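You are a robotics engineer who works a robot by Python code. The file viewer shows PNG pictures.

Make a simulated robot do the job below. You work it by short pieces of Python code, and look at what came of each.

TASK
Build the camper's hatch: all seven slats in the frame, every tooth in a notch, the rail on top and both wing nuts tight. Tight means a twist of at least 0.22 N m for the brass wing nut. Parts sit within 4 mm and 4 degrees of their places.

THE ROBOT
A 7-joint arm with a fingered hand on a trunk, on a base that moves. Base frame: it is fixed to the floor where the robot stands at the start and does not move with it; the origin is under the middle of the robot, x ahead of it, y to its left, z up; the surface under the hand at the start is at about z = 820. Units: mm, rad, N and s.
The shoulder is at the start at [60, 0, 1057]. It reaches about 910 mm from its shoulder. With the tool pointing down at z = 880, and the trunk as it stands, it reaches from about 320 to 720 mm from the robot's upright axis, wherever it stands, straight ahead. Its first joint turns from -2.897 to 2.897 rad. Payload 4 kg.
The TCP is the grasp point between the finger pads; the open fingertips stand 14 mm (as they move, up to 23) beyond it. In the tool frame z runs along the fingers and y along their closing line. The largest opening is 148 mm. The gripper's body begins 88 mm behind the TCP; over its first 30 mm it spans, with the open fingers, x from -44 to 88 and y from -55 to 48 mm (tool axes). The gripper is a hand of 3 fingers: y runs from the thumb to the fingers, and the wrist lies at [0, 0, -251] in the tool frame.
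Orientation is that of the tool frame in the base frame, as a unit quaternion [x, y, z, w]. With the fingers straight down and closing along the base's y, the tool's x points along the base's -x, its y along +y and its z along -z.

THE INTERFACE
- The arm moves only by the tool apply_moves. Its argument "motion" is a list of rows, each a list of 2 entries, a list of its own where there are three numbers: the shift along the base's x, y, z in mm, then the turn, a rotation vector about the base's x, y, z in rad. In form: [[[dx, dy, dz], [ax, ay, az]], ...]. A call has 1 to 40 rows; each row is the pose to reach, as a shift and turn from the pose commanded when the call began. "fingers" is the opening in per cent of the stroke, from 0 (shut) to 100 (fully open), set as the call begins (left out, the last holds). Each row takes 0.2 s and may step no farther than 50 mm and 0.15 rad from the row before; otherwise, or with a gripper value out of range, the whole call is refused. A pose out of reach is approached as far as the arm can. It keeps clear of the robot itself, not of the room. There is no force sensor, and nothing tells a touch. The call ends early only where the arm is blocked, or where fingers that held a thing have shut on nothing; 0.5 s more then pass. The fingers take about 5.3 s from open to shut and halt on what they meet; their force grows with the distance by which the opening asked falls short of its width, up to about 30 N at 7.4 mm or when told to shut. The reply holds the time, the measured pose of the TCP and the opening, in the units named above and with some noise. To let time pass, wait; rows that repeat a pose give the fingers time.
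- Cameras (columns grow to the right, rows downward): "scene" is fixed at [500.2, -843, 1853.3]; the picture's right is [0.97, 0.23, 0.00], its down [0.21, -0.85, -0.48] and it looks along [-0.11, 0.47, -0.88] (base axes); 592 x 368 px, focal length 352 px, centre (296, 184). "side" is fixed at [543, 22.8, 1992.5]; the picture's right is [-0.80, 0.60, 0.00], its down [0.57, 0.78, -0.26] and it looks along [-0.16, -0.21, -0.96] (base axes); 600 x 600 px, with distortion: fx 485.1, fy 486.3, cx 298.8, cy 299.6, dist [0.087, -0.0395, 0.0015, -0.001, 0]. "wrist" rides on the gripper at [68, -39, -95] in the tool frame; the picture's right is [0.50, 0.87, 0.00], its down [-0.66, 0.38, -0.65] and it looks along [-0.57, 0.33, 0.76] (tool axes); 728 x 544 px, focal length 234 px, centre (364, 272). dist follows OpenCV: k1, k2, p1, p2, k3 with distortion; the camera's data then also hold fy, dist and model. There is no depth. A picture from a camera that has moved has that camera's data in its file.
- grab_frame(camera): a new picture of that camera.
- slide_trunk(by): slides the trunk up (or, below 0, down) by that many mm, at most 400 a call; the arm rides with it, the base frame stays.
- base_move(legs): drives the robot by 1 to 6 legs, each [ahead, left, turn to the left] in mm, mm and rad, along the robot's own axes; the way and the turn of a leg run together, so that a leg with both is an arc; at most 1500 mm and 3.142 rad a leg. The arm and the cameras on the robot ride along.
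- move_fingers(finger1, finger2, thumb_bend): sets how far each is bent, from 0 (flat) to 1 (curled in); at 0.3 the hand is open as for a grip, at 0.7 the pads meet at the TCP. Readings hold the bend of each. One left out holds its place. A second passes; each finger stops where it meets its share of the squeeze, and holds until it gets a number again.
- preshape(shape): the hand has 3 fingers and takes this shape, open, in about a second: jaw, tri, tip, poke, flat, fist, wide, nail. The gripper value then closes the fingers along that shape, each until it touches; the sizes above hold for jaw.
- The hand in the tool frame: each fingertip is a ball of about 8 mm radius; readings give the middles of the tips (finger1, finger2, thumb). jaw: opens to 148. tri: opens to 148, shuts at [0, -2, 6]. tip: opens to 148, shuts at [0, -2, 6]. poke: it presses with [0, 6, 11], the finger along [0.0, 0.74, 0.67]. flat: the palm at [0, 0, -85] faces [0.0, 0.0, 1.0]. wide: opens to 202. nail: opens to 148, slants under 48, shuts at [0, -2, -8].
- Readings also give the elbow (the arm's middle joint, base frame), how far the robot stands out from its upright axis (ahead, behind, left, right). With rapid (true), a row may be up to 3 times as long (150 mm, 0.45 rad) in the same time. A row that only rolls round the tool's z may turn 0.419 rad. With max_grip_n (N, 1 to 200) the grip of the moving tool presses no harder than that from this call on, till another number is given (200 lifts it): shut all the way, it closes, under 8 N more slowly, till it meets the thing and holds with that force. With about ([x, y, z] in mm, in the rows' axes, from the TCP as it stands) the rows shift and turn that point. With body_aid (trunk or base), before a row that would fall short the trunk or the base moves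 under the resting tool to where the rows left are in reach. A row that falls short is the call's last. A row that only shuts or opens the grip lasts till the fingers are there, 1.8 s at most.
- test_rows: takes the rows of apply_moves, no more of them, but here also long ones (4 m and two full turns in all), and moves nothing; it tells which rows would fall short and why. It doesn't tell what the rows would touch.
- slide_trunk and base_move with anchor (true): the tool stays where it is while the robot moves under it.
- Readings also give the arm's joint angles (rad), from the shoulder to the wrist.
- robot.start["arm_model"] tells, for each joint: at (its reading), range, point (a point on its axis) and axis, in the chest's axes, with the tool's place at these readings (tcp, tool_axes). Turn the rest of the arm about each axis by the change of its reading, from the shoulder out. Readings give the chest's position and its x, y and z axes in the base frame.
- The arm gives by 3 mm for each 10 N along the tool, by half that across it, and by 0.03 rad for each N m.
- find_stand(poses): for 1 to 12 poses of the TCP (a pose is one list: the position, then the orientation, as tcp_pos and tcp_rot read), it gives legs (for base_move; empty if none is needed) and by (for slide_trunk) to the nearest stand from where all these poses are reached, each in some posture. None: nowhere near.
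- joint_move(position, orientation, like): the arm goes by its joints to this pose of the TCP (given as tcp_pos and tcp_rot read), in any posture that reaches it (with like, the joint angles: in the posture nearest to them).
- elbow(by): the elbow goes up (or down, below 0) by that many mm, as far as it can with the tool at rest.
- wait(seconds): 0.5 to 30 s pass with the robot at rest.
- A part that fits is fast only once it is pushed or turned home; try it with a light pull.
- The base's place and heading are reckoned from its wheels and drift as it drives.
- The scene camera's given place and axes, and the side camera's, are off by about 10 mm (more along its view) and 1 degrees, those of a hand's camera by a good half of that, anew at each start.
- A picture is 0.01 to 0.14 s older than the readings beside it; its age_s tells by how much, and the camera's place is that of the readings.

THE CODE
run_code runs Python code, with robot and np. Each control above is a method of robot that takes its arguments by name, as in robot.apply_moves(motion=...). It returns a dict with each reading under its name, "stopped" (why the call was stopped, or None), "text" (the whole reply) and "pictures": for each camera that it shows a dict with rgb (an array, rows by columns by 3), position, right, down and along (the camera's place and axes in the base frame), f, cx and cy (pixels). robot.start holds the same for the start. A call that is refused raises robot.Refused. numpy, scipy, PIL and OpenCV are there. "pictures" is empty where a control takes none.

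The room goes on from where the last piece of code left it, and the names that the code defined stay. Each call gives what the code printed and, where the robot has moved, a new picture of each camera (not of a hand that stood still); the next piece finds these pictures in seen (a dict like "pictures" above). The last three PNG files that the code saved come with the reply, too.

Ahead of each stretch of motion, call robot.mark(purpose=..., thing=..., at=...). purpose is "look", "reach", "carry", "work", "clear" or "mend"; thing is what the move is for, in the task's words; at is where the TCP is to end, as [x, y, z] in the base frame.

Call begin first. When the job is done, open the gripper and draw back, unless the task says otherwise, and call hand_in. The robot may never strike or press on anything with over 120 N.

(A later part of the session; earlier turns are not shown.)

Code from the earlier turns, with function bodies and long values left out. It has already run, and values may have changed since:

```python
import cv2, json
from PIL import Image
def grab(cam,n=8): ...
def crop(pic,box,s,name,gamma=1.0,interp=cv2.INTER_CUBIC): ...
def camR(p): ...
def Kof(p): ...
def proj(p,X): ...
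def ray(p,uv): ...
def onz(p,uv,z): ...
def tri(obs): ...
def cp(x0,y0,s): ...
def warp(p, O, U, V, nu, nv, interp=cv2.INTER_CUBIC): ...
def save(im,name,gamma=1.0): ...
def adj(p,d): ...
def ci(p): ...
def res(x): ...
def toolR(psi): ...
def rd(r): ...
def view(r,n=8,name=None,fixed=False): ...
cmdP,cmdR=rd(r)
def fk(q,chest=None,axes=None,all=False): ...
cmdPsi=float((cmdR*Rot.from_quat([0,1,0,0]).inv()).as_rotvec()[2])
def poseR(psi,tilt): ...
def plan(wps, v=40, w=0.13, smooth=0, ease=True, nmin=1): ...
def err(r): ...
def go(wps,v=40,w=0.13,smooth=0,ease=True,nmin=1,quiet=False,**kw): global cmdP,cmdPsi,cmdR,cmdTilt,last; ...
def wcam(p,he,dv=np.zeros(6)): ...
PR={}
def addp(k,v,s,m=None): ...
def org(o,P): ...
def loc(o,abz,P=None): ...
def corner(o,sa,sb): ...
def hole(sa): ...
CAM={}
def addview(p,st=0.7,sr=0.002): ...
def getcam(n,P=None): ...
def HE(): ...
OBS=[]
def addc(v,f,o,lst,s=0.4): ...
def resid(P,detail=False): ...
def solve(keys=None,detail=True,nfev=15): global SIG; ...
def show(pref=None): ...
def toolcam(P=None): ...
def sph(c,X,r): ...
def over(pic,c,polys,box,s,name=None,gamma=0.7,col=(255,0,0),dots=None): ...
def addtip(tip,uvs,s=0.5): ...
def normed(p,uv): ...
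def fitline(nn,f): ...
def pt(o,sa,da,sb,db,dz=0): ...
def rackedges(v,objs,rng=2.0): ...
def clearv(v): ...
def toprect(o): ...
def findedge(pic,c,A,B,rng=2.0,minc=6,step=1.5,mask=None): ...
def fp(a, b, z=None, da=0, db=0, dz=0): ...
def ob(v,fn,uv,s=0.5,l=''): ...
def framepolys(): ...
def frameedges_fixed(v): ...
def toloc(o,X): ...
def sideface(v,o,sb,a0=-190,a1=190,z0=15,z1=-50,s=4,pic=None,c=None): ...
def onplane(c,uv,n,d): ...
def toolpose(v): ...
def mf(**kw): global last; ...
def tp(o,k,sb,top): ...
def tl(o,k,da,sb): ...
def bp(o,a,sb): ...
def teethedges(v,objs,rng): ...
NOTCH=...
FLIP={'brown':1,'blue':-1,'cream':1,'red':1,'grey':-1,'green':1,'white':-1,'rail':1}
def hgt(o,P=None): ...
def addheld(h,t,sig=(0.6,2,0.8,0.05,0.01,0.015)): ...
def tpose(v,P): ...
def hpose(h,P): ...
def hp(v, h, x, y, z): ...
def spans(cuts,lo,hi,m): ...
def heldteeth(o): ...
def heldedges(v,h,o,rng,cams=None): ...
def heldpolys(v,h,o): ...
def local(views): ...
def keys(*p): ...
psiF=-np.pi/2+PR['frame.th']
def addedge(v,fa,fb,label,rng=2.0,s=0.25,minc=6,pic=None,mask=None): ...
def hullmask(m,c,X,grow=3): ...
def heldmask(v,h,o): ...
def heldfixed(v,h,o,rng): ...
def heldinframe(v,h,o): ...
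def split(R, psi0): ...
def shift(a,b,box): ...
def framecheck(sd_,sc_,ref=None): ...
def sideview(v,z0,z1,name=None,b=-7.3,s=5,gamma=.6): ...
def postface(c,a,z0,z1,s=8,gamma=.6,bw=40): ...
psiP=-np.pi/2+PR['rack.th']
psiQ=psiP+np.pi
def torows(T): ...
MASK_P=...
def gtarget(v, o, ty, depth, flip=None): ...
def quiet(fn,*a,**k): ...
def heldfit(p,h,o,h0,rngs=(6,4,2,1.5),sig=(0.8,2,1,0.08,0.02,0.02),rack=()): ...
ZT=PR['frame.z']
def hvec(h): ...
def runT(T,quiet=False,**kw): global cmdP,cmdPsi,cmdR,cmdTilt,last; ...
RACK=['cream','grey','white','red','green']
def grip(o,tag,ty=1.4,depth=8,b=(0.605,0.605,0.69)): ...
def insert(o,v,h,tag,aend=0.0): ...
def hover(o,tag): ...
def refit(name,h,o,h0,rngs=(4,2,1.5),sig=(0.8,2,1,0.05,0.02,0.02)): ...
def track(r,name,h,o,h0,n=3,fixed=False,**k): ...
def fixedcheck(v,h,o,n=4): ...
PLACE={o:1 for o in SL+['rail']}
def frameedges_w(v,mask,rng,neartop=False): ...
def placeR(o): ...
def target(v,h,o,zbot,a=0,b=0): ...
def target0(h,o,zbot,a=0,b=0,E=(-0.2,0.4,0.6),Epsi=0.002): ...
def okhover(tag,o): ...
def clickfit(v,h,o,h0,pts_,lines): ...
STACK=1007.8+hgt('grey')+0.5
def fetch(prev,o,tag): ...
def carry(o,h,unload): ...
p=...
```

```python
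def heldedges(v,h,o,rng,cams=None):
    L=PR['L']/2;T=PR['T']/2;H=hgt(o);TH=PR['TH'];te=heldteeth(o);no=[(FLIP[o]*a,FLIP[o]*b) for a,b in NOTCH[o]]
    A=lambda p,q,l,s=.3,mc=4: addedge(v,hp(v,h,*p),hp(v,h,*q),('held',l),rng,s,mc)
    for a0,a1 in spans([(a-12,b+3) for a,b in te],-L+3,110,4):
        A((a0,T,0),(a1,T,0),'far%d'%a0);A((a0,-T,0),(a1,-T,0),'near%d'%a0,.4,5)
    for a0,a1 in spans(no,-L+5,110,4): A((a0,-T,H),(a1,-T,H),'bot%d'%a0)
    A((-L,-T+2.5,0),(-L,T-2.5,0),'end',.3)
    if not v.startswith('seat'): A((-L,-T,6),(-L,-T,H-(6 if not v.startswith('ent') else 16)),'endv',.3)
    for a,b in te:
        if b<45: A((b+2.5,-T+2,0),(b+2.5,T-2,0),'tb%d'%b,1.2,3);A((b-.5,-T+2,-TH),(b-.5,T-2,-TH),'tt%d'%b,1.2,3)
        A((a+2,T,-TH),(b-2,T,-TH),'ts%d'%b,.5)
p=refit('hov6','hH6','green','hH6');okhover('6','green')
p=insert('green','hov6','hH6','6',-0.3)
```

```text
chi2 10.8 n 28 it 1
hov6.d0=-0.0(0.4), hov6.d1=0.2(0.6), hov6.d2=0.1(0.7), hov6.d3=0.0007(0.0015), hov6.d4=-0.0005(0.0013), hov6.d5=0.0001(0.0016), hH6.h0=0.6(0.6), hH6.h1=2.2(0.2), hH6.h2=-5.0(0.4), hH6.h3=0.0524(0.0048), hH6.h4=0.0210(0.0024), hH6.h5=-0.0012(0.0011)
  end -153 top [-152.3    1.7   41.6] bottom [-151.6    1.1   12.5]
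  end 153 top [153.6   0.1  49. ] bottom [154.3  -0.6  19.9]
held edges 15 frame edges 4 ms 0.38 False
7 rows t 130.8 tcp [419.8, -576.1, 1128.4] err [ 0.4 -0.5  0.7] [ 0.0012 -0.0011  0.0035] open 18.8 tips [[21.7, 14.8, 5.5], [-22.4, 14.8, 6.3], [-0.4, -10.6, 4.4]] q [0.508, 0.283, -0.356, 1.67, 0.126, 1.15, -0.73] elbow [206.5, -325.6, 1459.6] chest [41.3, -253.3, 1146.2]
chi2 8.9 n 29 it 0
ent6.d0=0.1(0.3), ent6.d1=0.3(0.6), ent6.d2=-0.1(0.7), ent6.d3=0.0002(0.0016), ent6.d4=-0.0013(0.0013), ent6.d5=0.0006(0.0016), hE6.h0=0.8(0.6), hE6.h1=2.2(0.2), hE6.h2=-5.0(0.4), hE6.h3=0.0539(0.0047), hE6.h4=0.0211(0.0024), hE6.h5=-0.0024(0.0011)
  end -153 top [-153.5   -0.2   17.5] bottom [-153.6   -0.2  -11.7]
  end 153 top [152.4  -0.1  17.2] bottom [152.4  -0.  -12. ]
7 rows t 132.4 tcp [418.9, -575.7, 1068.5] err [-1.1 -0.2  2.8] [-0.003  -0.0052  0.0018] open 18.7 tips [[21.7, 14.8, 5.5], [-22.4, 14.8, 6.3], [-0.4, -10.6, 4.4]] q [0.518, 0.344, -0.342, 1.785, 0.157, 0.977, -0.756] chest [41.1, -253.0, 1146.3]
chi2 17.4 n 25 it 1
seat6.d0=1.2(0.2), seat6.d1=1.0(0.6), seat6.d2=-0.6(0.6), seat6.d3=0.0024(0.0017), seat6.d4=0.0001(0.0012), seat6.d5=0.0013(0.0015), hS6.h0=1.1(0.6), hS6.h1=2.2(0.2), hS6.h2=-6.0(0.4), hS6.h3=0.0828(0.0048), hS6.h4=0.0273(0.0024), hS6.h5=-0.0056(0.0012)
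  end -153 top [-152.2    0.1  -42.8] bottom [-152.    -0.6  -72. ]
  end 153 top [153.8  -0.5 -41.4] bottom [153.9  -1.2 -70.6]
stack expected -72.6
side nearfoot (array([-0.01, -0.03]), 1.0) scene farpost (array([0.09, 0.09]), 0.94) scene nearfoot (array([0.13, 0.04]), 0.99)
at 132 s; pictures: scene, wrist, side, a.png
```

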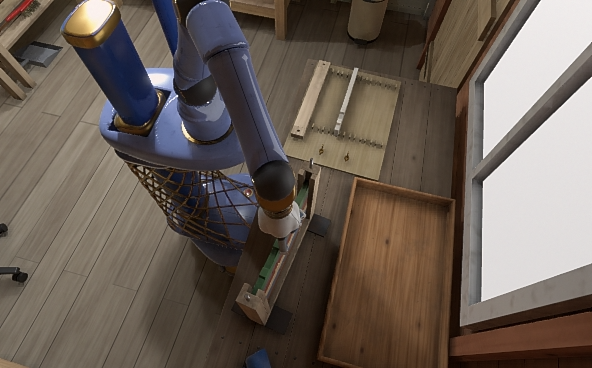

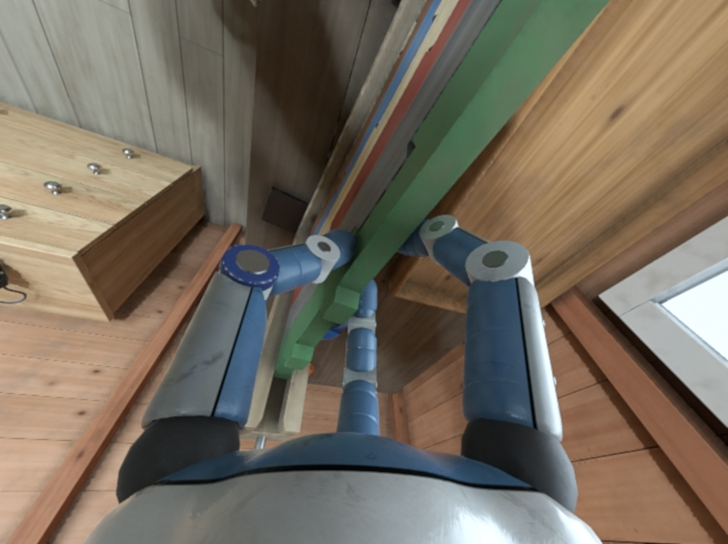

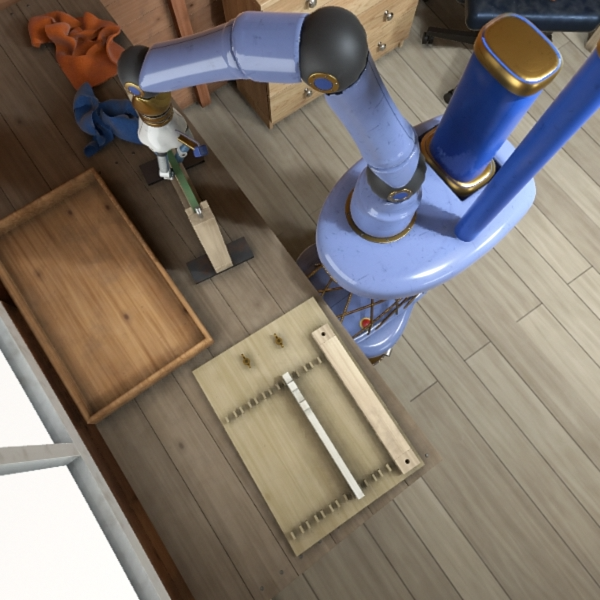

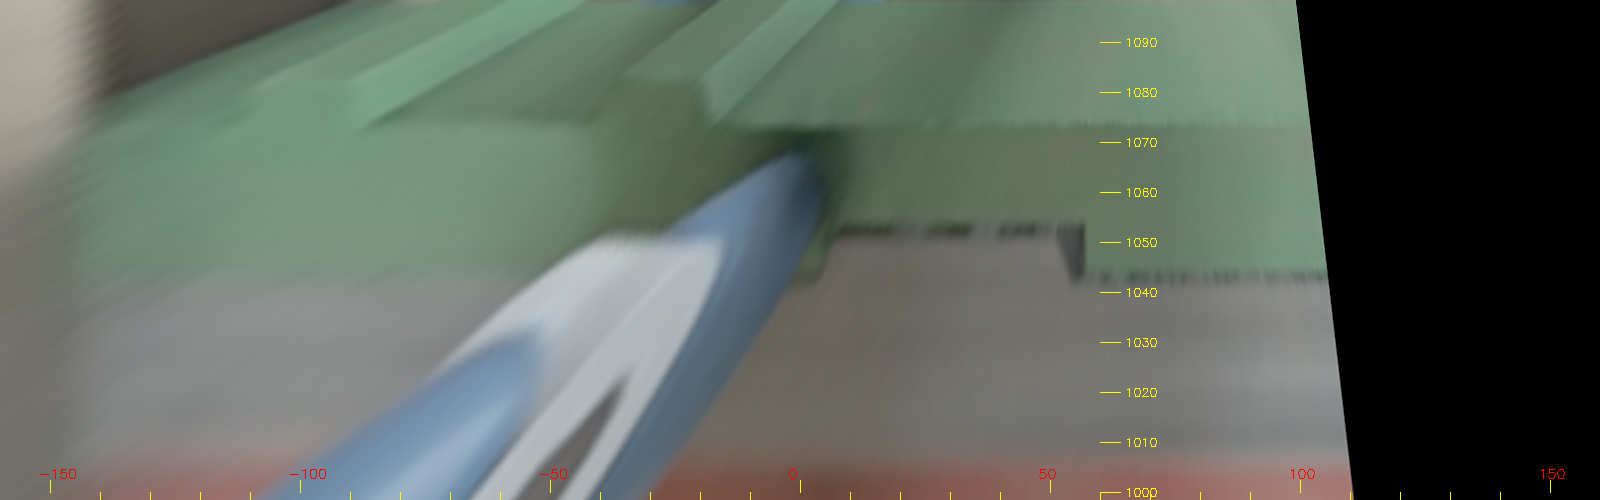

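```python
STACK=1043.8+hgt('green')+0.5
PR['white.x']-=0.7
p=fetch('green','white','7')
assert max(abs(PR['pre7.d%d'%i]) for i in range(3))<3
p=grip('white','7',ty=1.4,depth=10.5,b=(0.607,0.607,0.69))
```

```text
t 133.6 tcp [420.3, -575.8, 1066.9] err [ 0.3 -0.3  1.2] [-0.003  -0.0052  0.0018] open 35.5 bend [0.55, 0.55, 0.63] tips [[32.3, 18.1, 6.3], [-31.1, 17.7, 6.3], [-0.1, -20.4, 5.7]] 
28 rows t 139.7 tcp [495.0, 56.5, 899.6] err [-1.5  0.5  1.1] [0.0015 0.0014 0.0024] open 35.2 tips [[30.6, 17.6, 6.0], [-31.1, 17.7, 6.3], [-0.1, -20.4, 5.7]] q [-0.379, 0.801, 0.405, 1.649, -0.412, 0.775, -2.11] chest [41.3, -253.1, 1146.2]
chi2 10.6 n 14 it 5
chi2 10.2 n 15 it 1
pre7.d0=1.3(0.1), pre7.d1=-0.3(0.1), pre7.d2=0.1(0.2), pre7.d3=-0.0005(0.0011), pre7.d4=0.0021(0.0012), pre7.d5=0.0024(0.0009)
5 rows t 140.9 tcp [496.7, 55.4, 864.3] err [-0.3 -0.3  1.6] [ 0.0025  0.0048 -0.0001] open 35.2 tips [[30.6, 17.6, 6.0], [-31.1, 17.7, 6.3], [-0.1, -20.4, 5.7]] q [-0.394, 0.869, 0.375, 1.646, -0.442, 0.71, -2.084] elbow [353.7, -133.7, 1337.7] chest [41.5, -253.0, 1146.2]
t 142.2 tcp [497.0, 55.5, 864.3] err [ 0.  -0.2  1.6] [ 0.0024  0.002  -0.0001] open 19.5 bend [0.6, 0.59, 0.69] tips [[23.8, 15.3, 5.9], [-22.4, 14.3, 5.7], [0.4, -11.0, 7.0]] 
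chi2 4.2 n 17 it 1
g7.d0=-0.3(0.4), g7.d1=-0.3(0.6), g7.d2=0.1(0.4), g7.d3=-0.0007(0.0011), g7.d4=0.0006(0.0017), g7.d5=0.0005(0.0015), h7.h0=-0.2(0.8), h7.h1=2.1(0.3), h7.h2=-3.8(0.5), h7.h3=-0.0040(0.0051), h7.h4=-0.0070(0.0039), h7.h5=-0.0016(0.0015)
at 142 s; pictures: scene, wrist, side, b.png, a.png
```

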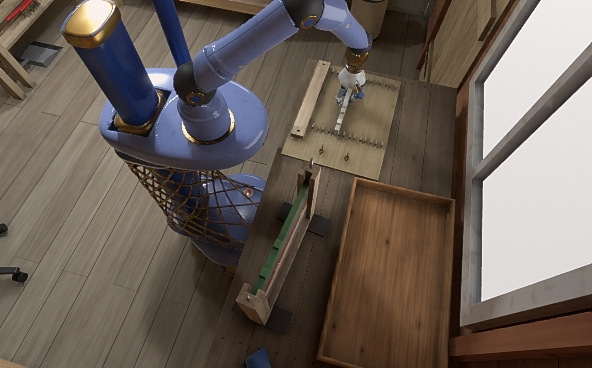

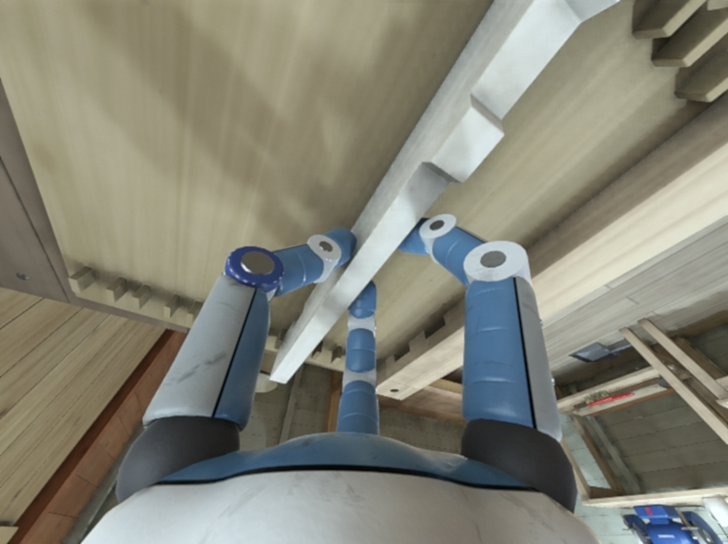

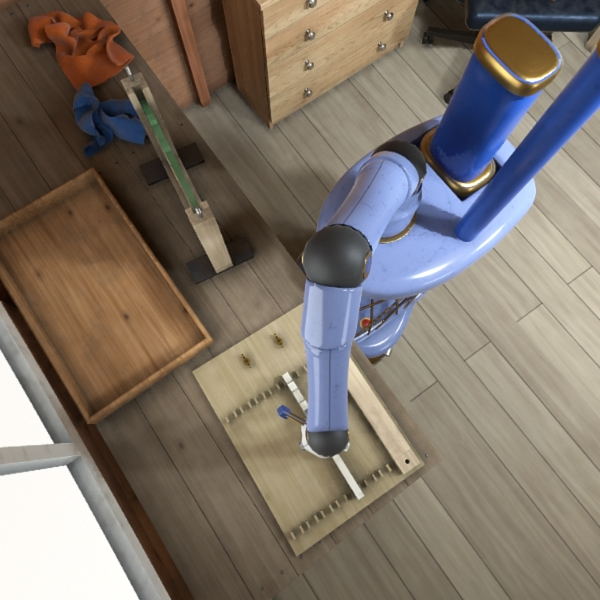

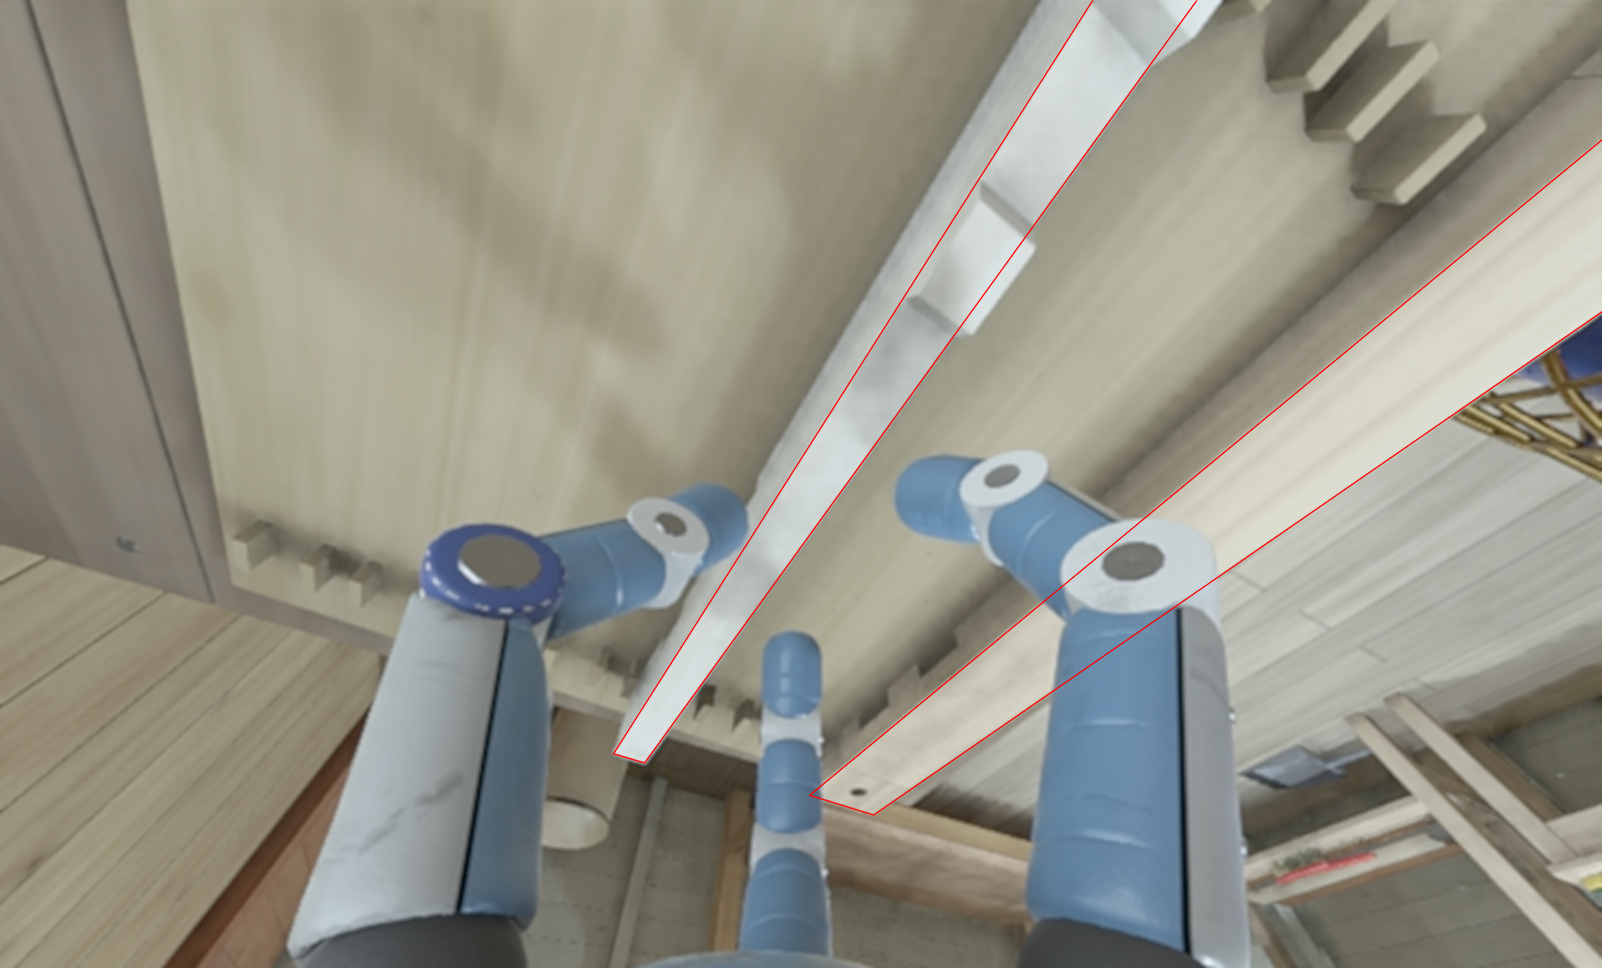

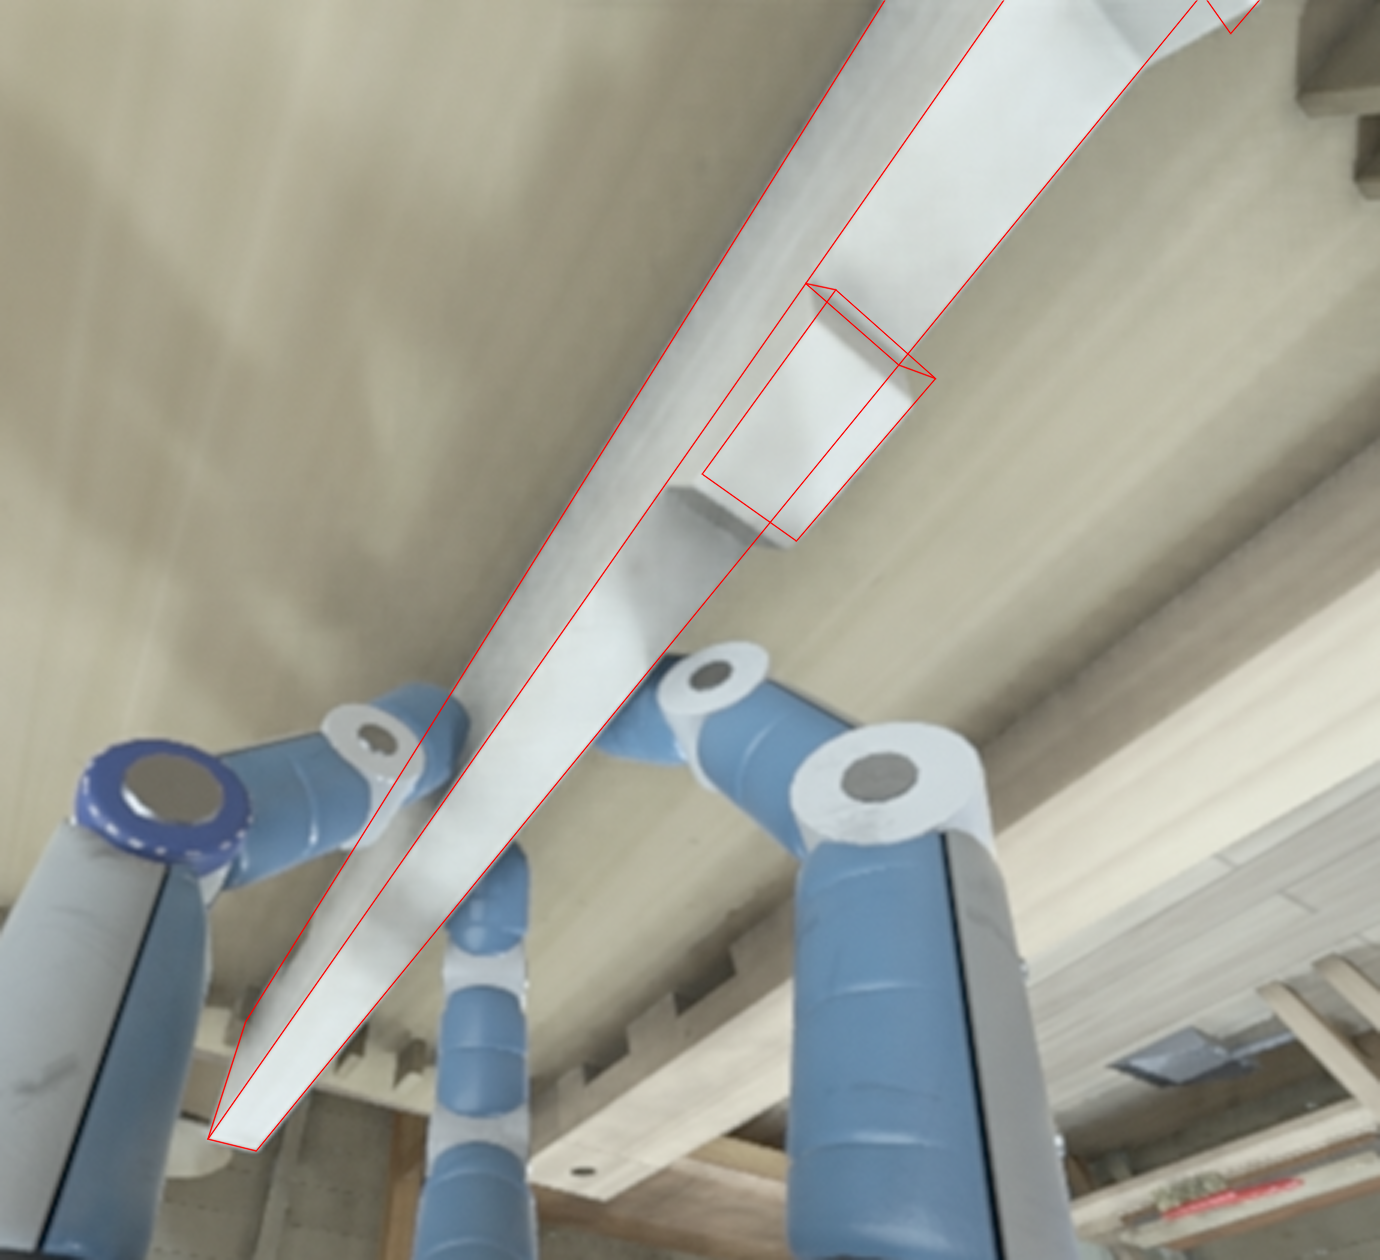

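```python
p=hover('white','7')
if okhover('7','white'): p=insert('white','hov7','hH7','7',-0.3)
```

```text
30 rows t 148.6 tcp [419.9, -577.9, 1169.1] err [-0.5 -3.4  2.7] [-0.0012  0.0051  0.0033] open 19.5 tips [[23.8, 15.3, 5.9], [-24.8, 14.4, 6.0], [0.4, -11.0, 7.0]] q [0.482, 0.316, -0.4, 1.51, 0.122, 1.351, -0.73] chest [41.3, -253.2, 1146.2]
chi2 6.1 n 18 it 0
hov7.d0=0.5(0.5), hov7.d1=1.5(0.6), hov7.d2=-0.8(0.5), hov7.d3=0.0000(0.0016), hov7.d4=-0.0011(0.0015), hov7.d5=0.0006(0.0017), hH7.h0=-0.2(0.8), hH7.h1=1.8(0.3), hH7.h2=-3.4(0.5), hH7.h3=-0.0120(0.0051), hH7.h4=-0.0136(0.0036), hH7.h5=0.0128(0.0015)
  end -153 top [-155.3   -1.6   56.8] bottom [-155.6   -1.4   17.2]
  end 153 top [150.7   2.2  54.2] bottom [150.3   2.4  14.6]
held edges 8 frame edges 4 ms 0.26 True
7 rows t 150.2 tcp [421.5, -572.3, 1140.1] err [ 1.1 -0.1  1.6] [-0.0023 -0.0039 -0.0007] open 19.5 tips [[23.8, 15.3, 5.9], [-24.8, 14.4, 6.0], [0.4, -11.0, 7.0]] q [0.483, 0.325, -0.391, 1.583, 0.138, 1.274, -0.745] elbow [216.6, -328.6, 1452.8] chest [41.4, -253.2, 1146.2]
chi2 6.8 n 17 it 0
ent7.d0=-0.5(0.5), ent7.d1=0.3(0.6), ent7.d2=-0.4(0.7), ent7.d3=0.0005(0.0016), ent7.d4=-0.0002(0.0016), ent7.d5=0.0005(0.0017), hE7.h0=-0.3(0.8), hE7.h1=1.6(0.3), hE7.h2=-3.7(0.5), hE7.h3=-0.0156(0.0052), hE7.h4=-0.0115(0.0037), hE7.h5=0.0124(0.0017)
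  end -153 top [-150.9   -0.6   26.9] bottom [-150.8   -0.1  -12.8]
  end 153 top [155.1   0.5  27.8] bottom [155.2   1.  -11.9]
5 rows t 151.4 tcp [420.4, -575.7, 1108.4] err [ 0.2 -1.1  1.3] [-0.0057  0.0014 -0.0043] open 19.5 tips [[23.8, 15.3, 5.9], [-23.6, 14.1, 6.2], [0.3, -10.5, 5.8]] q [0.445, 0.367, -0.438, 1.63, 0.155, 1.204, -0.763] chest [40.7, -251.9, 1146.2]
chi2 13.1 n 19 it 0
seat7.d0=0.0(0.3), seat7.d1=0.5(0.6), seat7.d2=0.6(0.3), seat7.d3=0.0008(0.0017), seat7.d4=0.0005(0.0012), seat7.d5=0.0007(0.0016), hS7.h0=-0.4(0.8), hS7.h1=1.6(0.3), hS7.h2=-3.9(0.5), hS7.h3=-0.0160(0.0052), hS7.h4=-0.0165(0.0038), hS7.h5=0.0115(0.0017)
  end -153 top [-154.2   -0.3   -1.9] bottom [-154.5   -0.5  -41.6]
  end 153 top [151.8   0.5  -4.7] bottom [151.4   0.3 -44.4]
stack expected -42.7
side nearfoot (array([-0.03, -0.01]), 1.0) scene farpost (array([0.08, 0.07]), 0.94) scene nearfoot (array([0.14, 0.05]), 0.99)
at 151 s; pictures: scene, wrist, side, b.png, a.png
```

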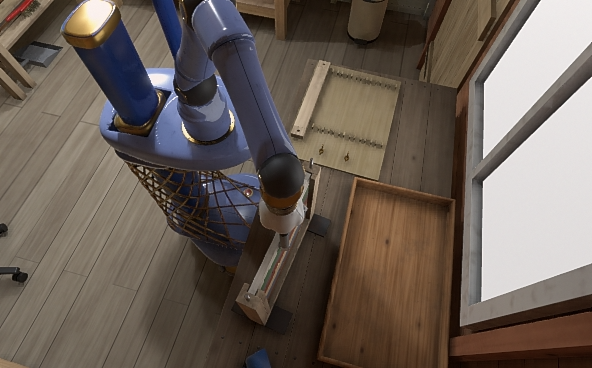

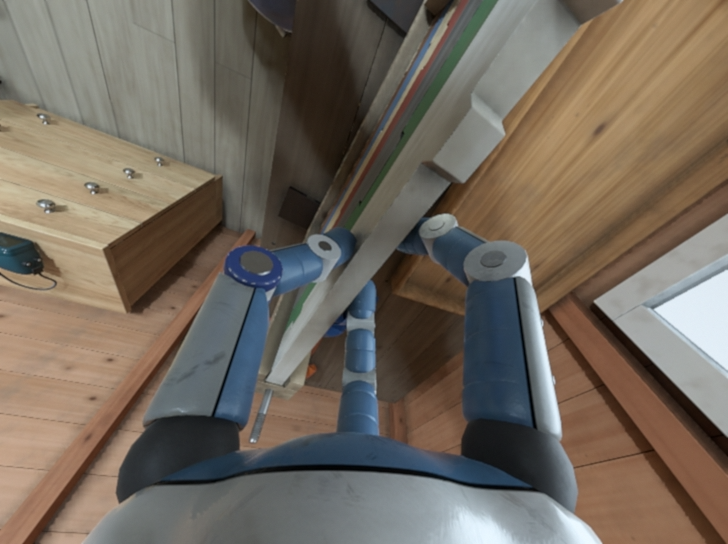

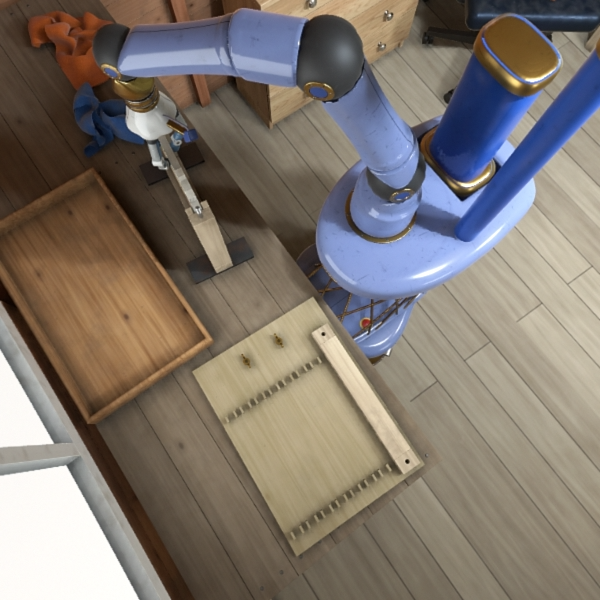

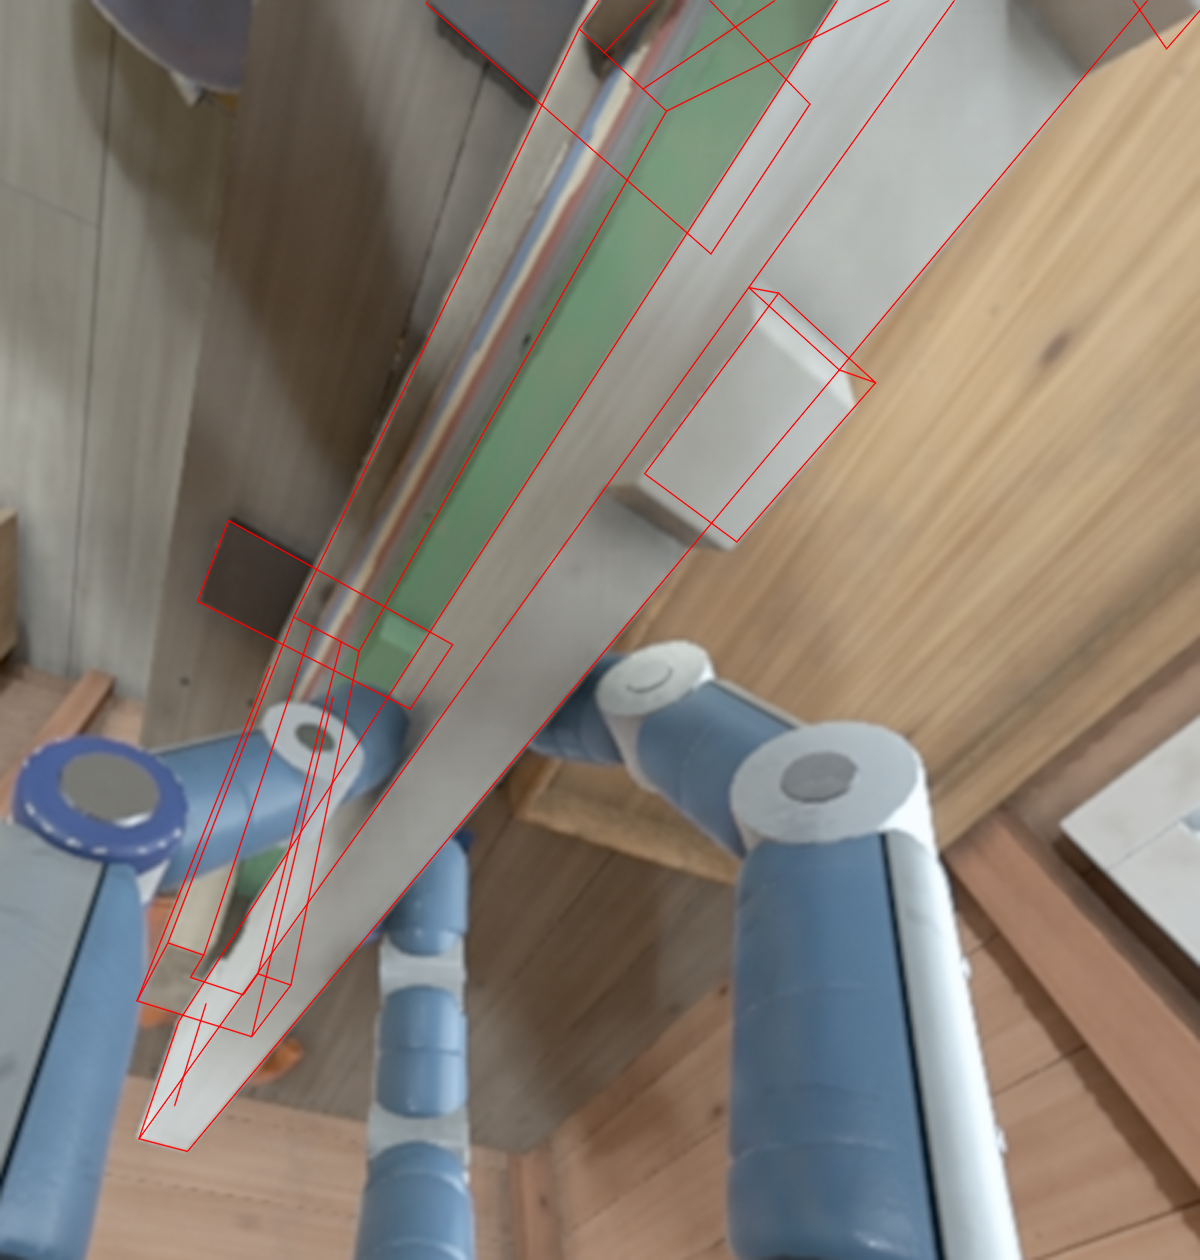

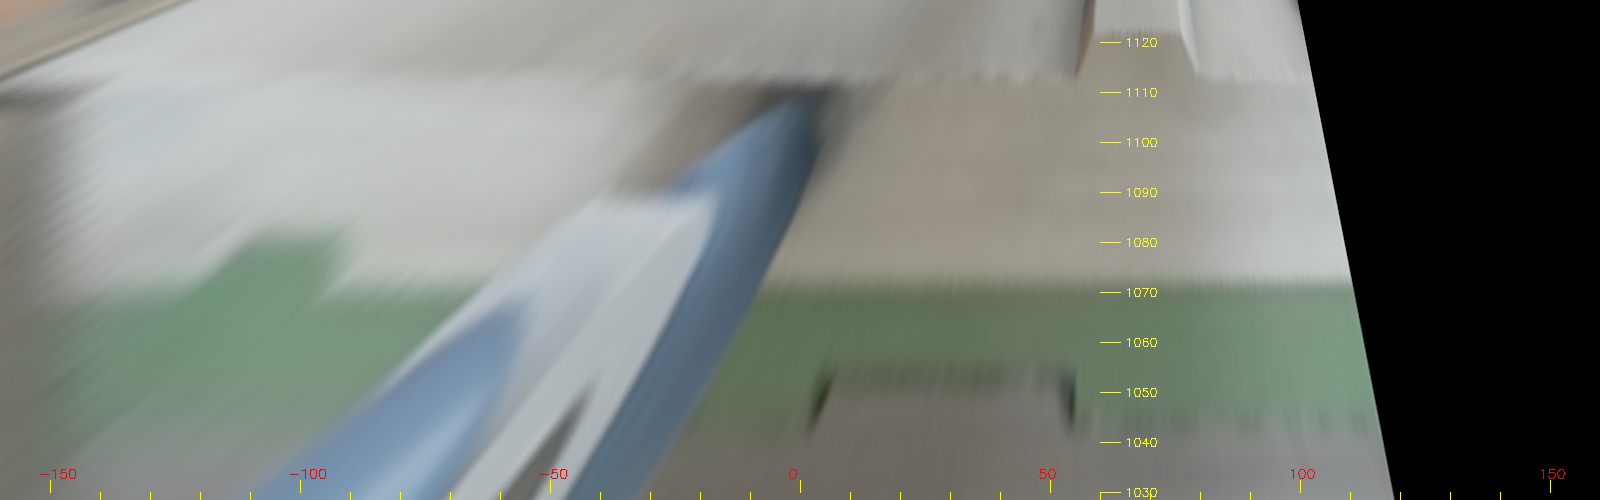

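```python
def patch(c,o,center,U,V,half,s=12,gamma=.8,grid=5):
    U=np.array(U,float);V=np.array(V,float)
    im=warp(c,np.array(center)-half*U-half*V,U/s,V/s,2*half*s,2*half*s)
    g=np.clip(255*(np.clip(im,0,255)/255)**gamma,0,255).astype(np.uint8).copy();n=2*half*s
    for t in range(-half,half+1):
        x=(t+half)*s;l=14 if t%grid==0 else 5
        if t==0: l=30
        for a,b in(((x,0),(x,l)),((0,x),(l,x)),((x,n),(x,n-l)),((n,x),(n-l,x))): cv2.line(g,a,b,(255,0,0),1)
    cv2.drawMarker(g,(half*s,half*s),(255,0,0),cv2.MARKER_CROSS,8,1)
    cv2.putText(g,str(o),(20,30),0,0.6,(255,0,255),1);return g
Mr=org('rail',PR)[1];Mf=org('frame',PR)[1]
row1=[patch(getcam(v),v,hole(s)(PR),Mr[1],-Mr[0],15,13) for v,s in(('in1',-1),('pre4',-1),('stand',1),('pre7',1))]
def studpatch(v,s,dz=28,half=15,sc=13,c=None):
    c=c or getcam(v);X=loc('frame',[s*PR['HS']/2,0,dz]);d=X-c['position'];U=np.cross(d,[0,0,1.]);U/=np.linalg.norm(U)
    return patch(c,v,X,U,[0,0,-1],half,sc)
row2=[studpatch('seat7',-1),studpatch('hov5',1),studpatch('ent6',-1),patch(getcam('pass1'),'pass1',loc('frame',[PR['HS']/2,0,PR['SH']]),Mf[1],-Mf[0],15,13)]
Image.fromarray(np.vstack([np.hstack(row1),np.hstack(row2)])).save('a.png');print(PR['SH'],PR['HS'])
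```

```text
39.22387641684449 333.8819586236748
at 151 s; pictures: a.png
```

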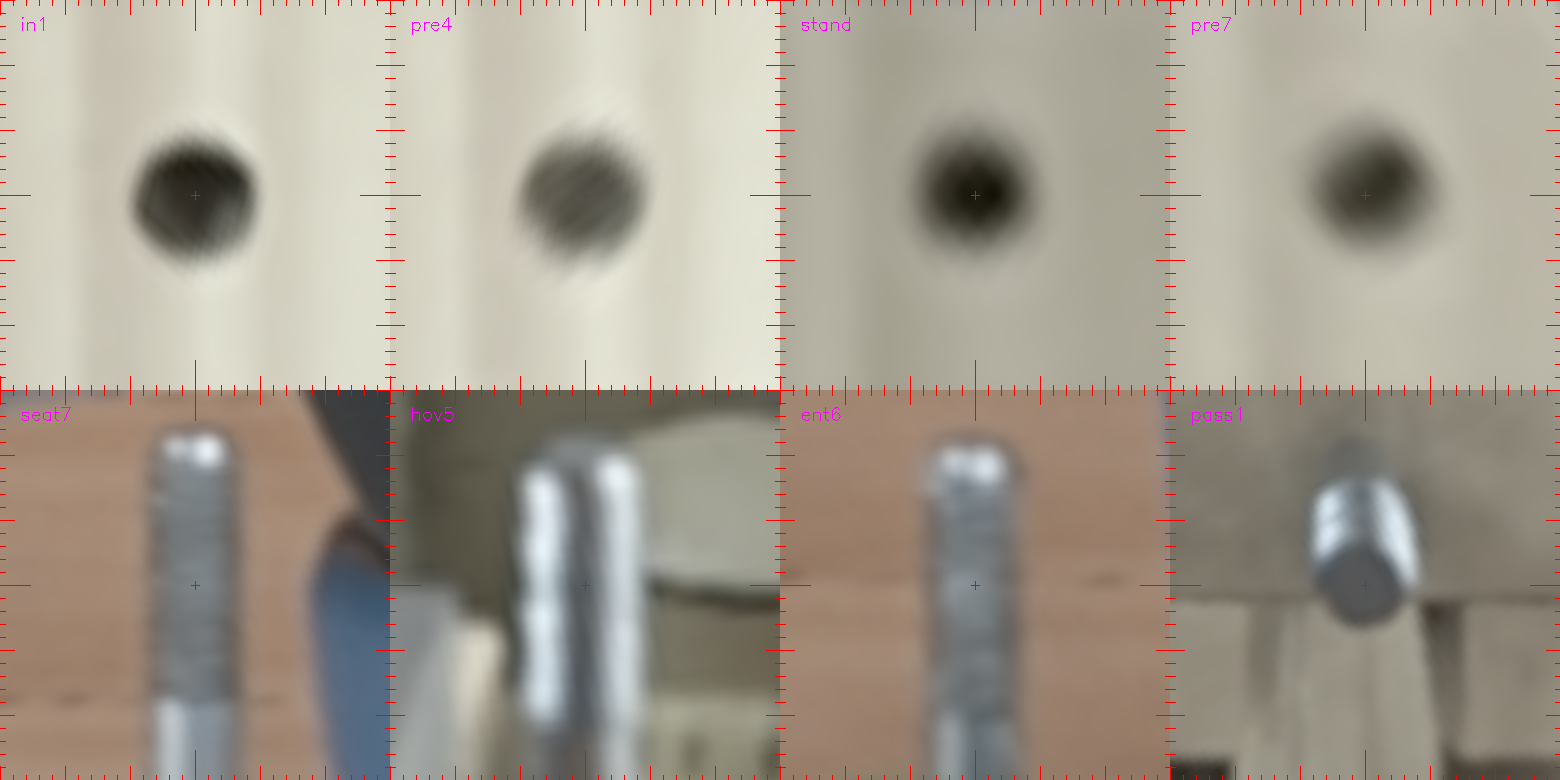

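```python
STACK=1113.0
robot.mark(purpose='clear',thing='white slat',at=[426,-575,1200])
mf(finger1=0.385,finger2=0.385,thumb_bend=0.545)
g=loc('rail',[0,0,0])
wps=[(cmdP+[0,0,35],None),([cmdP[0],cmdP[1],1180],psiF,[0,0,0]),([424,-555,1207],psiF),([420,-320,1207],-1.7),([g[0]+5,g[1]-30,990],psiP),([g[0],g[1],930],psiP),(g+[0,0,28],psiP)]
T=plan(wps,46,0.14,70);tr=robot.test_rows(motion=torows(T))['text'];assert tr.startswith('every'),tr
robot.mark(purpose='reach',thing='rail',at=(g-[0,0,4]).round().tolist())
r=runT(T)
MASK_R=np.zeros((544,728),np.uint8)
cv2.fillPoly(MASK_R,[np.array(q,np.int32) for q in ([(155,255),(180,228),(240,212),(290,200),(330,215),(330,245),(295,280),(245,300),(245,450),(100,500),(115,425)],[(332,450),(342,310),(360,295),(380,310),(384,450)],[(460,450),(490,280),(470,240),(445,225),(445,190),(490,165),(540,180),(590,240),(595,430),(582,490)])],1);MASK_R[428:]=1
p=view(r,4,'pre8',True);p['mask']=MASK_R;addview(p,1.0);v='pre8'
for rng in(4,1.5):
    clearv(v);rackedges(v,['rail'],rng)
    with local([v]): solve(keys(v+'.'),detail=rng<2)
show(v)
circ=lambda c,r_: np.array([c+r_*np.array([np.cos(a),np.sin(a),0]) for a in np.linspace(0,2*np.pi,25)])
over(p,getcam(v),[toprect('rail'),circ(hole(-1)(PR),5)],(100,0,728,440),2.5,'a.png');
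```

```text
t 152.7 tcp [420.5, -574.8, 1108.0] err [ 0.3 -0.2  0.9] [-0.0057  0.0014 -0.0043] open 74.4 bend [0.39, 0.39, 0.54] tips [[55.6, 33.4, 6.9], [-56.9, 32.8, 6.5], [-0.6, -37.2, 7.1]] 
21 rows t 157.2 tcp [366.2, 45.5, 881.2] err [-0.6 -1.8  2.9] [-0.0042  0.0016  0.0024] open 76.8 tips [[57.8, 33.5, 5.7], [-58.3, 34.2, 6.0], [0.7, -38.0, 5.0]] q [-0.648, 0.611, 0.237, 2.07, -0.293, 0.494, 1.166] chest [40.7, -251.8, 1146.2]
chi2 1.7 n 6 it 6
chi2 1.7 n 6 it 0
pre8.d0=0.3(0.1), pre8.d1=-0.4(0.8), pre8.d2=1.1(0.3), pre8.d3=-0.0004(0.0015), pre8.d4=-0.0001(0.0020), pre8.d5=-0.0005(0.0009)
at 157 s; pictures: scene, wrist, side, a.png
```

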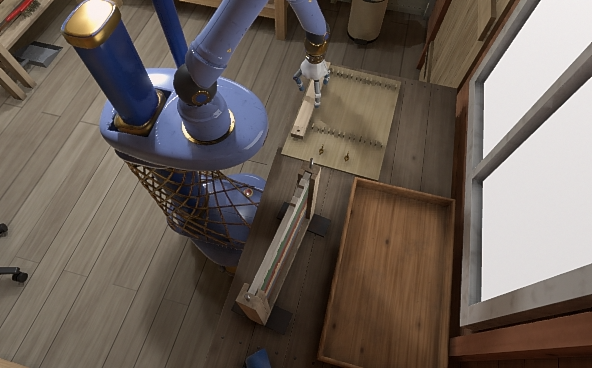

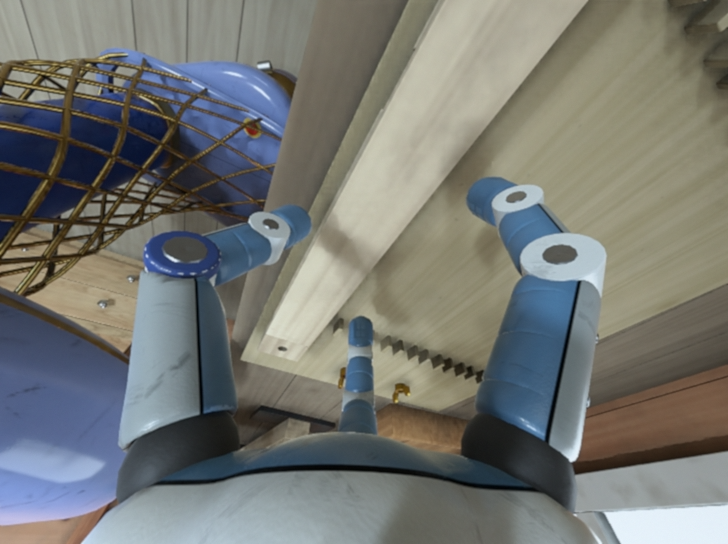

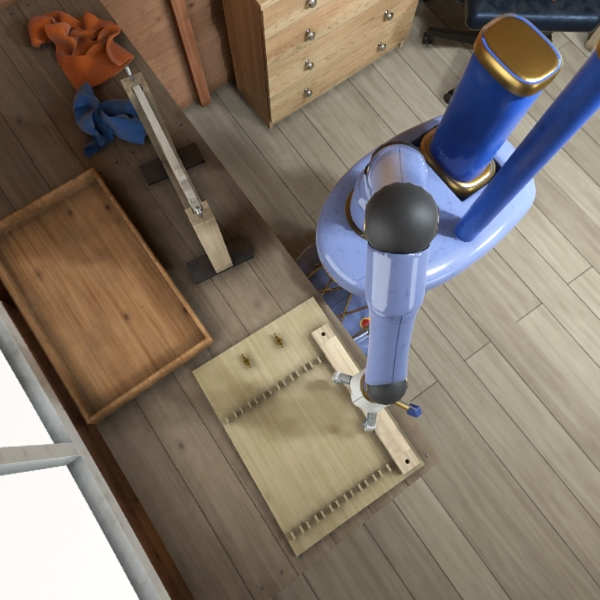

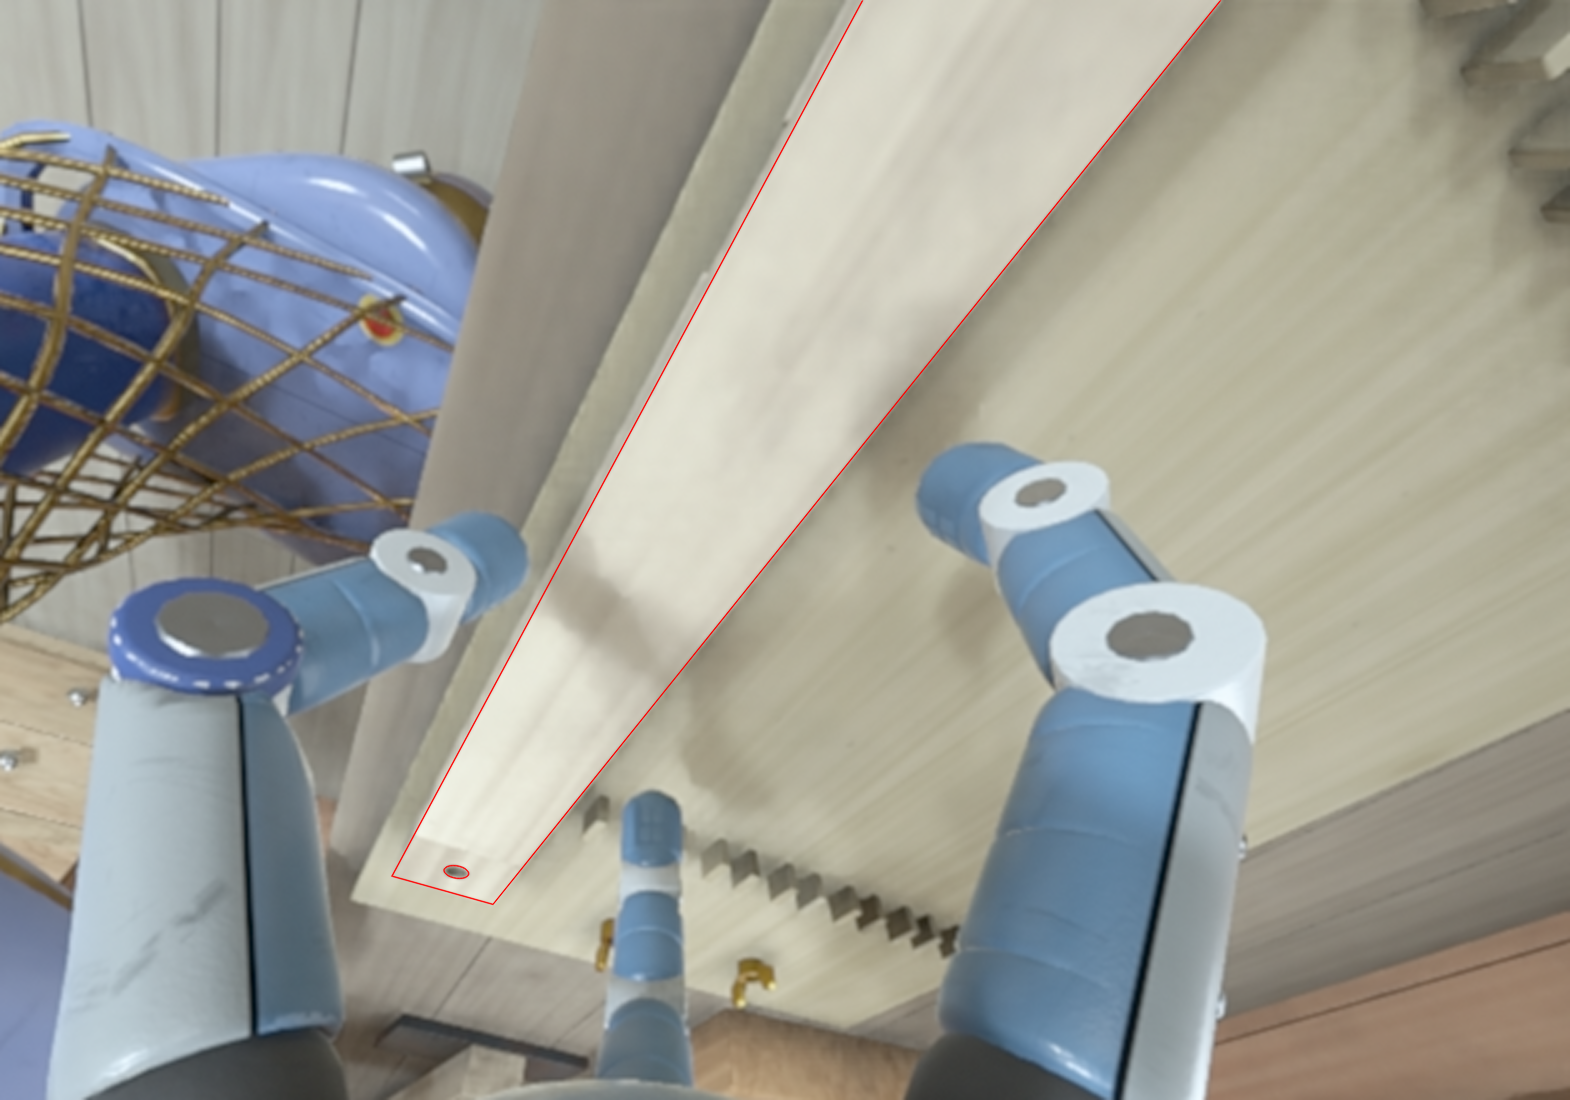

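```python
def holeobs(v,fn,pic=None,s=0.25,r0=5,add=True):
    # centroid of the dark hole in the picture
    p=pic or CAM[v];c=getcam(v);X=fn(PR);im=warp({**c,'rgb':p['rgb']},X-[10,10,0],[.25,0,0],[0,.25,0],80,80)
    g=(np.clip(im,0,255).mean(2)/255)**2.2;j,i=np.mgrid[0:80,0:80];x=(i+.5)/4-10;y=(j+.5)/4-10;m=np.zeros(2)
    for it in range(4):
        d=np.hypot(x-m[0],y-m[1]);bg=np.median(g[(d>8)&(d<10)]);lo=np.percentile(g[d<7],8);w_=np.clip((bg-g)/(bg-lo+1e-6)*1.6-0.3,0,1)*(d<8);m=np.array([(w_*x).sum(),(w_*y).sum()])/w_.sum()
    if add: ob(v,fn,proj(c,X+[m[0],m[1],0])[0],s,'hole')
    return m.round(2)
def railedges(v,h,rng):
    L=PR['RL']/2;W=PR['RW']/2;H=hgt('rail')
    A=lambda p,q,l,s=.3,mc=4: addedge(v,hp(v,h,*p),hp(v,h,*q),('held',l),rng,s,mc)
    for a0,a1 in((-L+4,-40),(-35,105)):
        A((a0,W,0),(a1,W,0),'far%d'%a0,.2)
    for a0,a1 in((-L+4,-60),(10,52),(60,105)): addedge(v,hp(v,h,a0,-W,0),hp(v,h,a1,-W,0),('held','near%d'%a0),min(rng,2),.3,3)
    for a0,a1 in((-L+10,-60),(10,52)): addedge(v,hp(v,h,a0,-W,H),hp(v,h,a1,-W,H),('held','bot%d'%a0),min(rng,1.5),.5,3)
    A((-L,-W+3,0),(-L,W-3,0),'end',.25)
    OBS[:]=[o for o in OBS if o[0]!=v];holeobs(v,hp(v,h,-PR['HS']/2,0,0))
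def railpolys(v,h):
    L=PR['RL']/2;W=PR['RW']/2;H=hgt('rail')
    pl=[[(110,-W,0),(-L,-W,0),(-L,W,0),(110,W,0)],[(-L,-W,0),(-L,-W,H),(110,-W,H)],[(110,-W,0),(L,-W,0),(L,W,0),(110,W,0)]]
    for s in(-1,1): pl.append([(s*PR['HS']/2+5*np.cos(a),5*np.sin(a),0) for a in np.linspace(0,2*np.pi,25)])
    return [np.array([hp(v,h,*q)(PR) for q in p]) for p in pl]
holeobs('pre8',hole(-1))
with local(['pre8']): solve(keys('pre8.'))
a=gtarget('pre8','rail',0,9.5);print(a)
go([(a[0]+[0,0,20],a[1],a[2]),a],v=12)
r=mf(finger1=0.47,finger2=0.47,thumb_bend=0.60)
p=view(r,3,'g8',True);p['mask']=MASK_R;addview(p,1.0);addheld('h8',[0,0,-3.5,0,0,0],(1,2,1.5,.02,.01,.015))
for rng in(6,3,1.5):
    clearv('g8');railedges('g8','h8',rng)
    with local(['g8']): solve(keys('h8.'),detail=rng<2)
show('h8')
over(p,getcam('g8'),railpolys('g8','h8'),(180,0,680,440),3,'a.png');
```

```text
chi2 2.9 n 8 it 1
(array([366.91188905,  49.28079005, 842.68771881]), np.float64(-1.6385034597447616), array([ 0.00462604, -0.0014322 ,  0.        ]))
5 rows t 158.5 tcp [366.5, 50.0, 844.3] err [-0.4  0.7  1.6] [-0.0003  0.0027  0.004 ] open 76.8 tips [[57.8, 33.5, 5.7], [-58.3, 34.2, 6.0], [0.7, -38.0, 5.0]] q [-0.682, 0.71, 0.197, 2.047, -0.316, 0.41, 1.185] elbow [286.9, -93.0, 1379.0] chest [40.8, -251.7, 1146.2]
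t 159.8 tcp [366.9, 50.7, 843.9] err [-0.   1.4  1.2] [-0.0032  0.0028  0.0055] open 58.8 bend [0.44, 0.45, 0.6] tips [[48.4, 30.2, 6.8], [-47.5, 29.3, 6.8], [0.3, -26.6, 5.7]] 
chi2 27.6 n 12 it 7
chi2 29.2 n 14 it 1
chi2 37.5 n 16 it 1
edge g8 ('held', 'near-180') [0.38 1.4 ]
edge g8 ('held', 'near10') [-1.11  0.03]
h8.h0=-1.4(0.8), h8.h1=-0.4(0.1), h8.h2=-7.4(0.3), h8.h3=-0.0038(0.0077), h8.h4=0.0125(0.0016), h8.h5=-0.0045(0.0009)
at 160 s; pictures: scene, wrist, side, a.png
```

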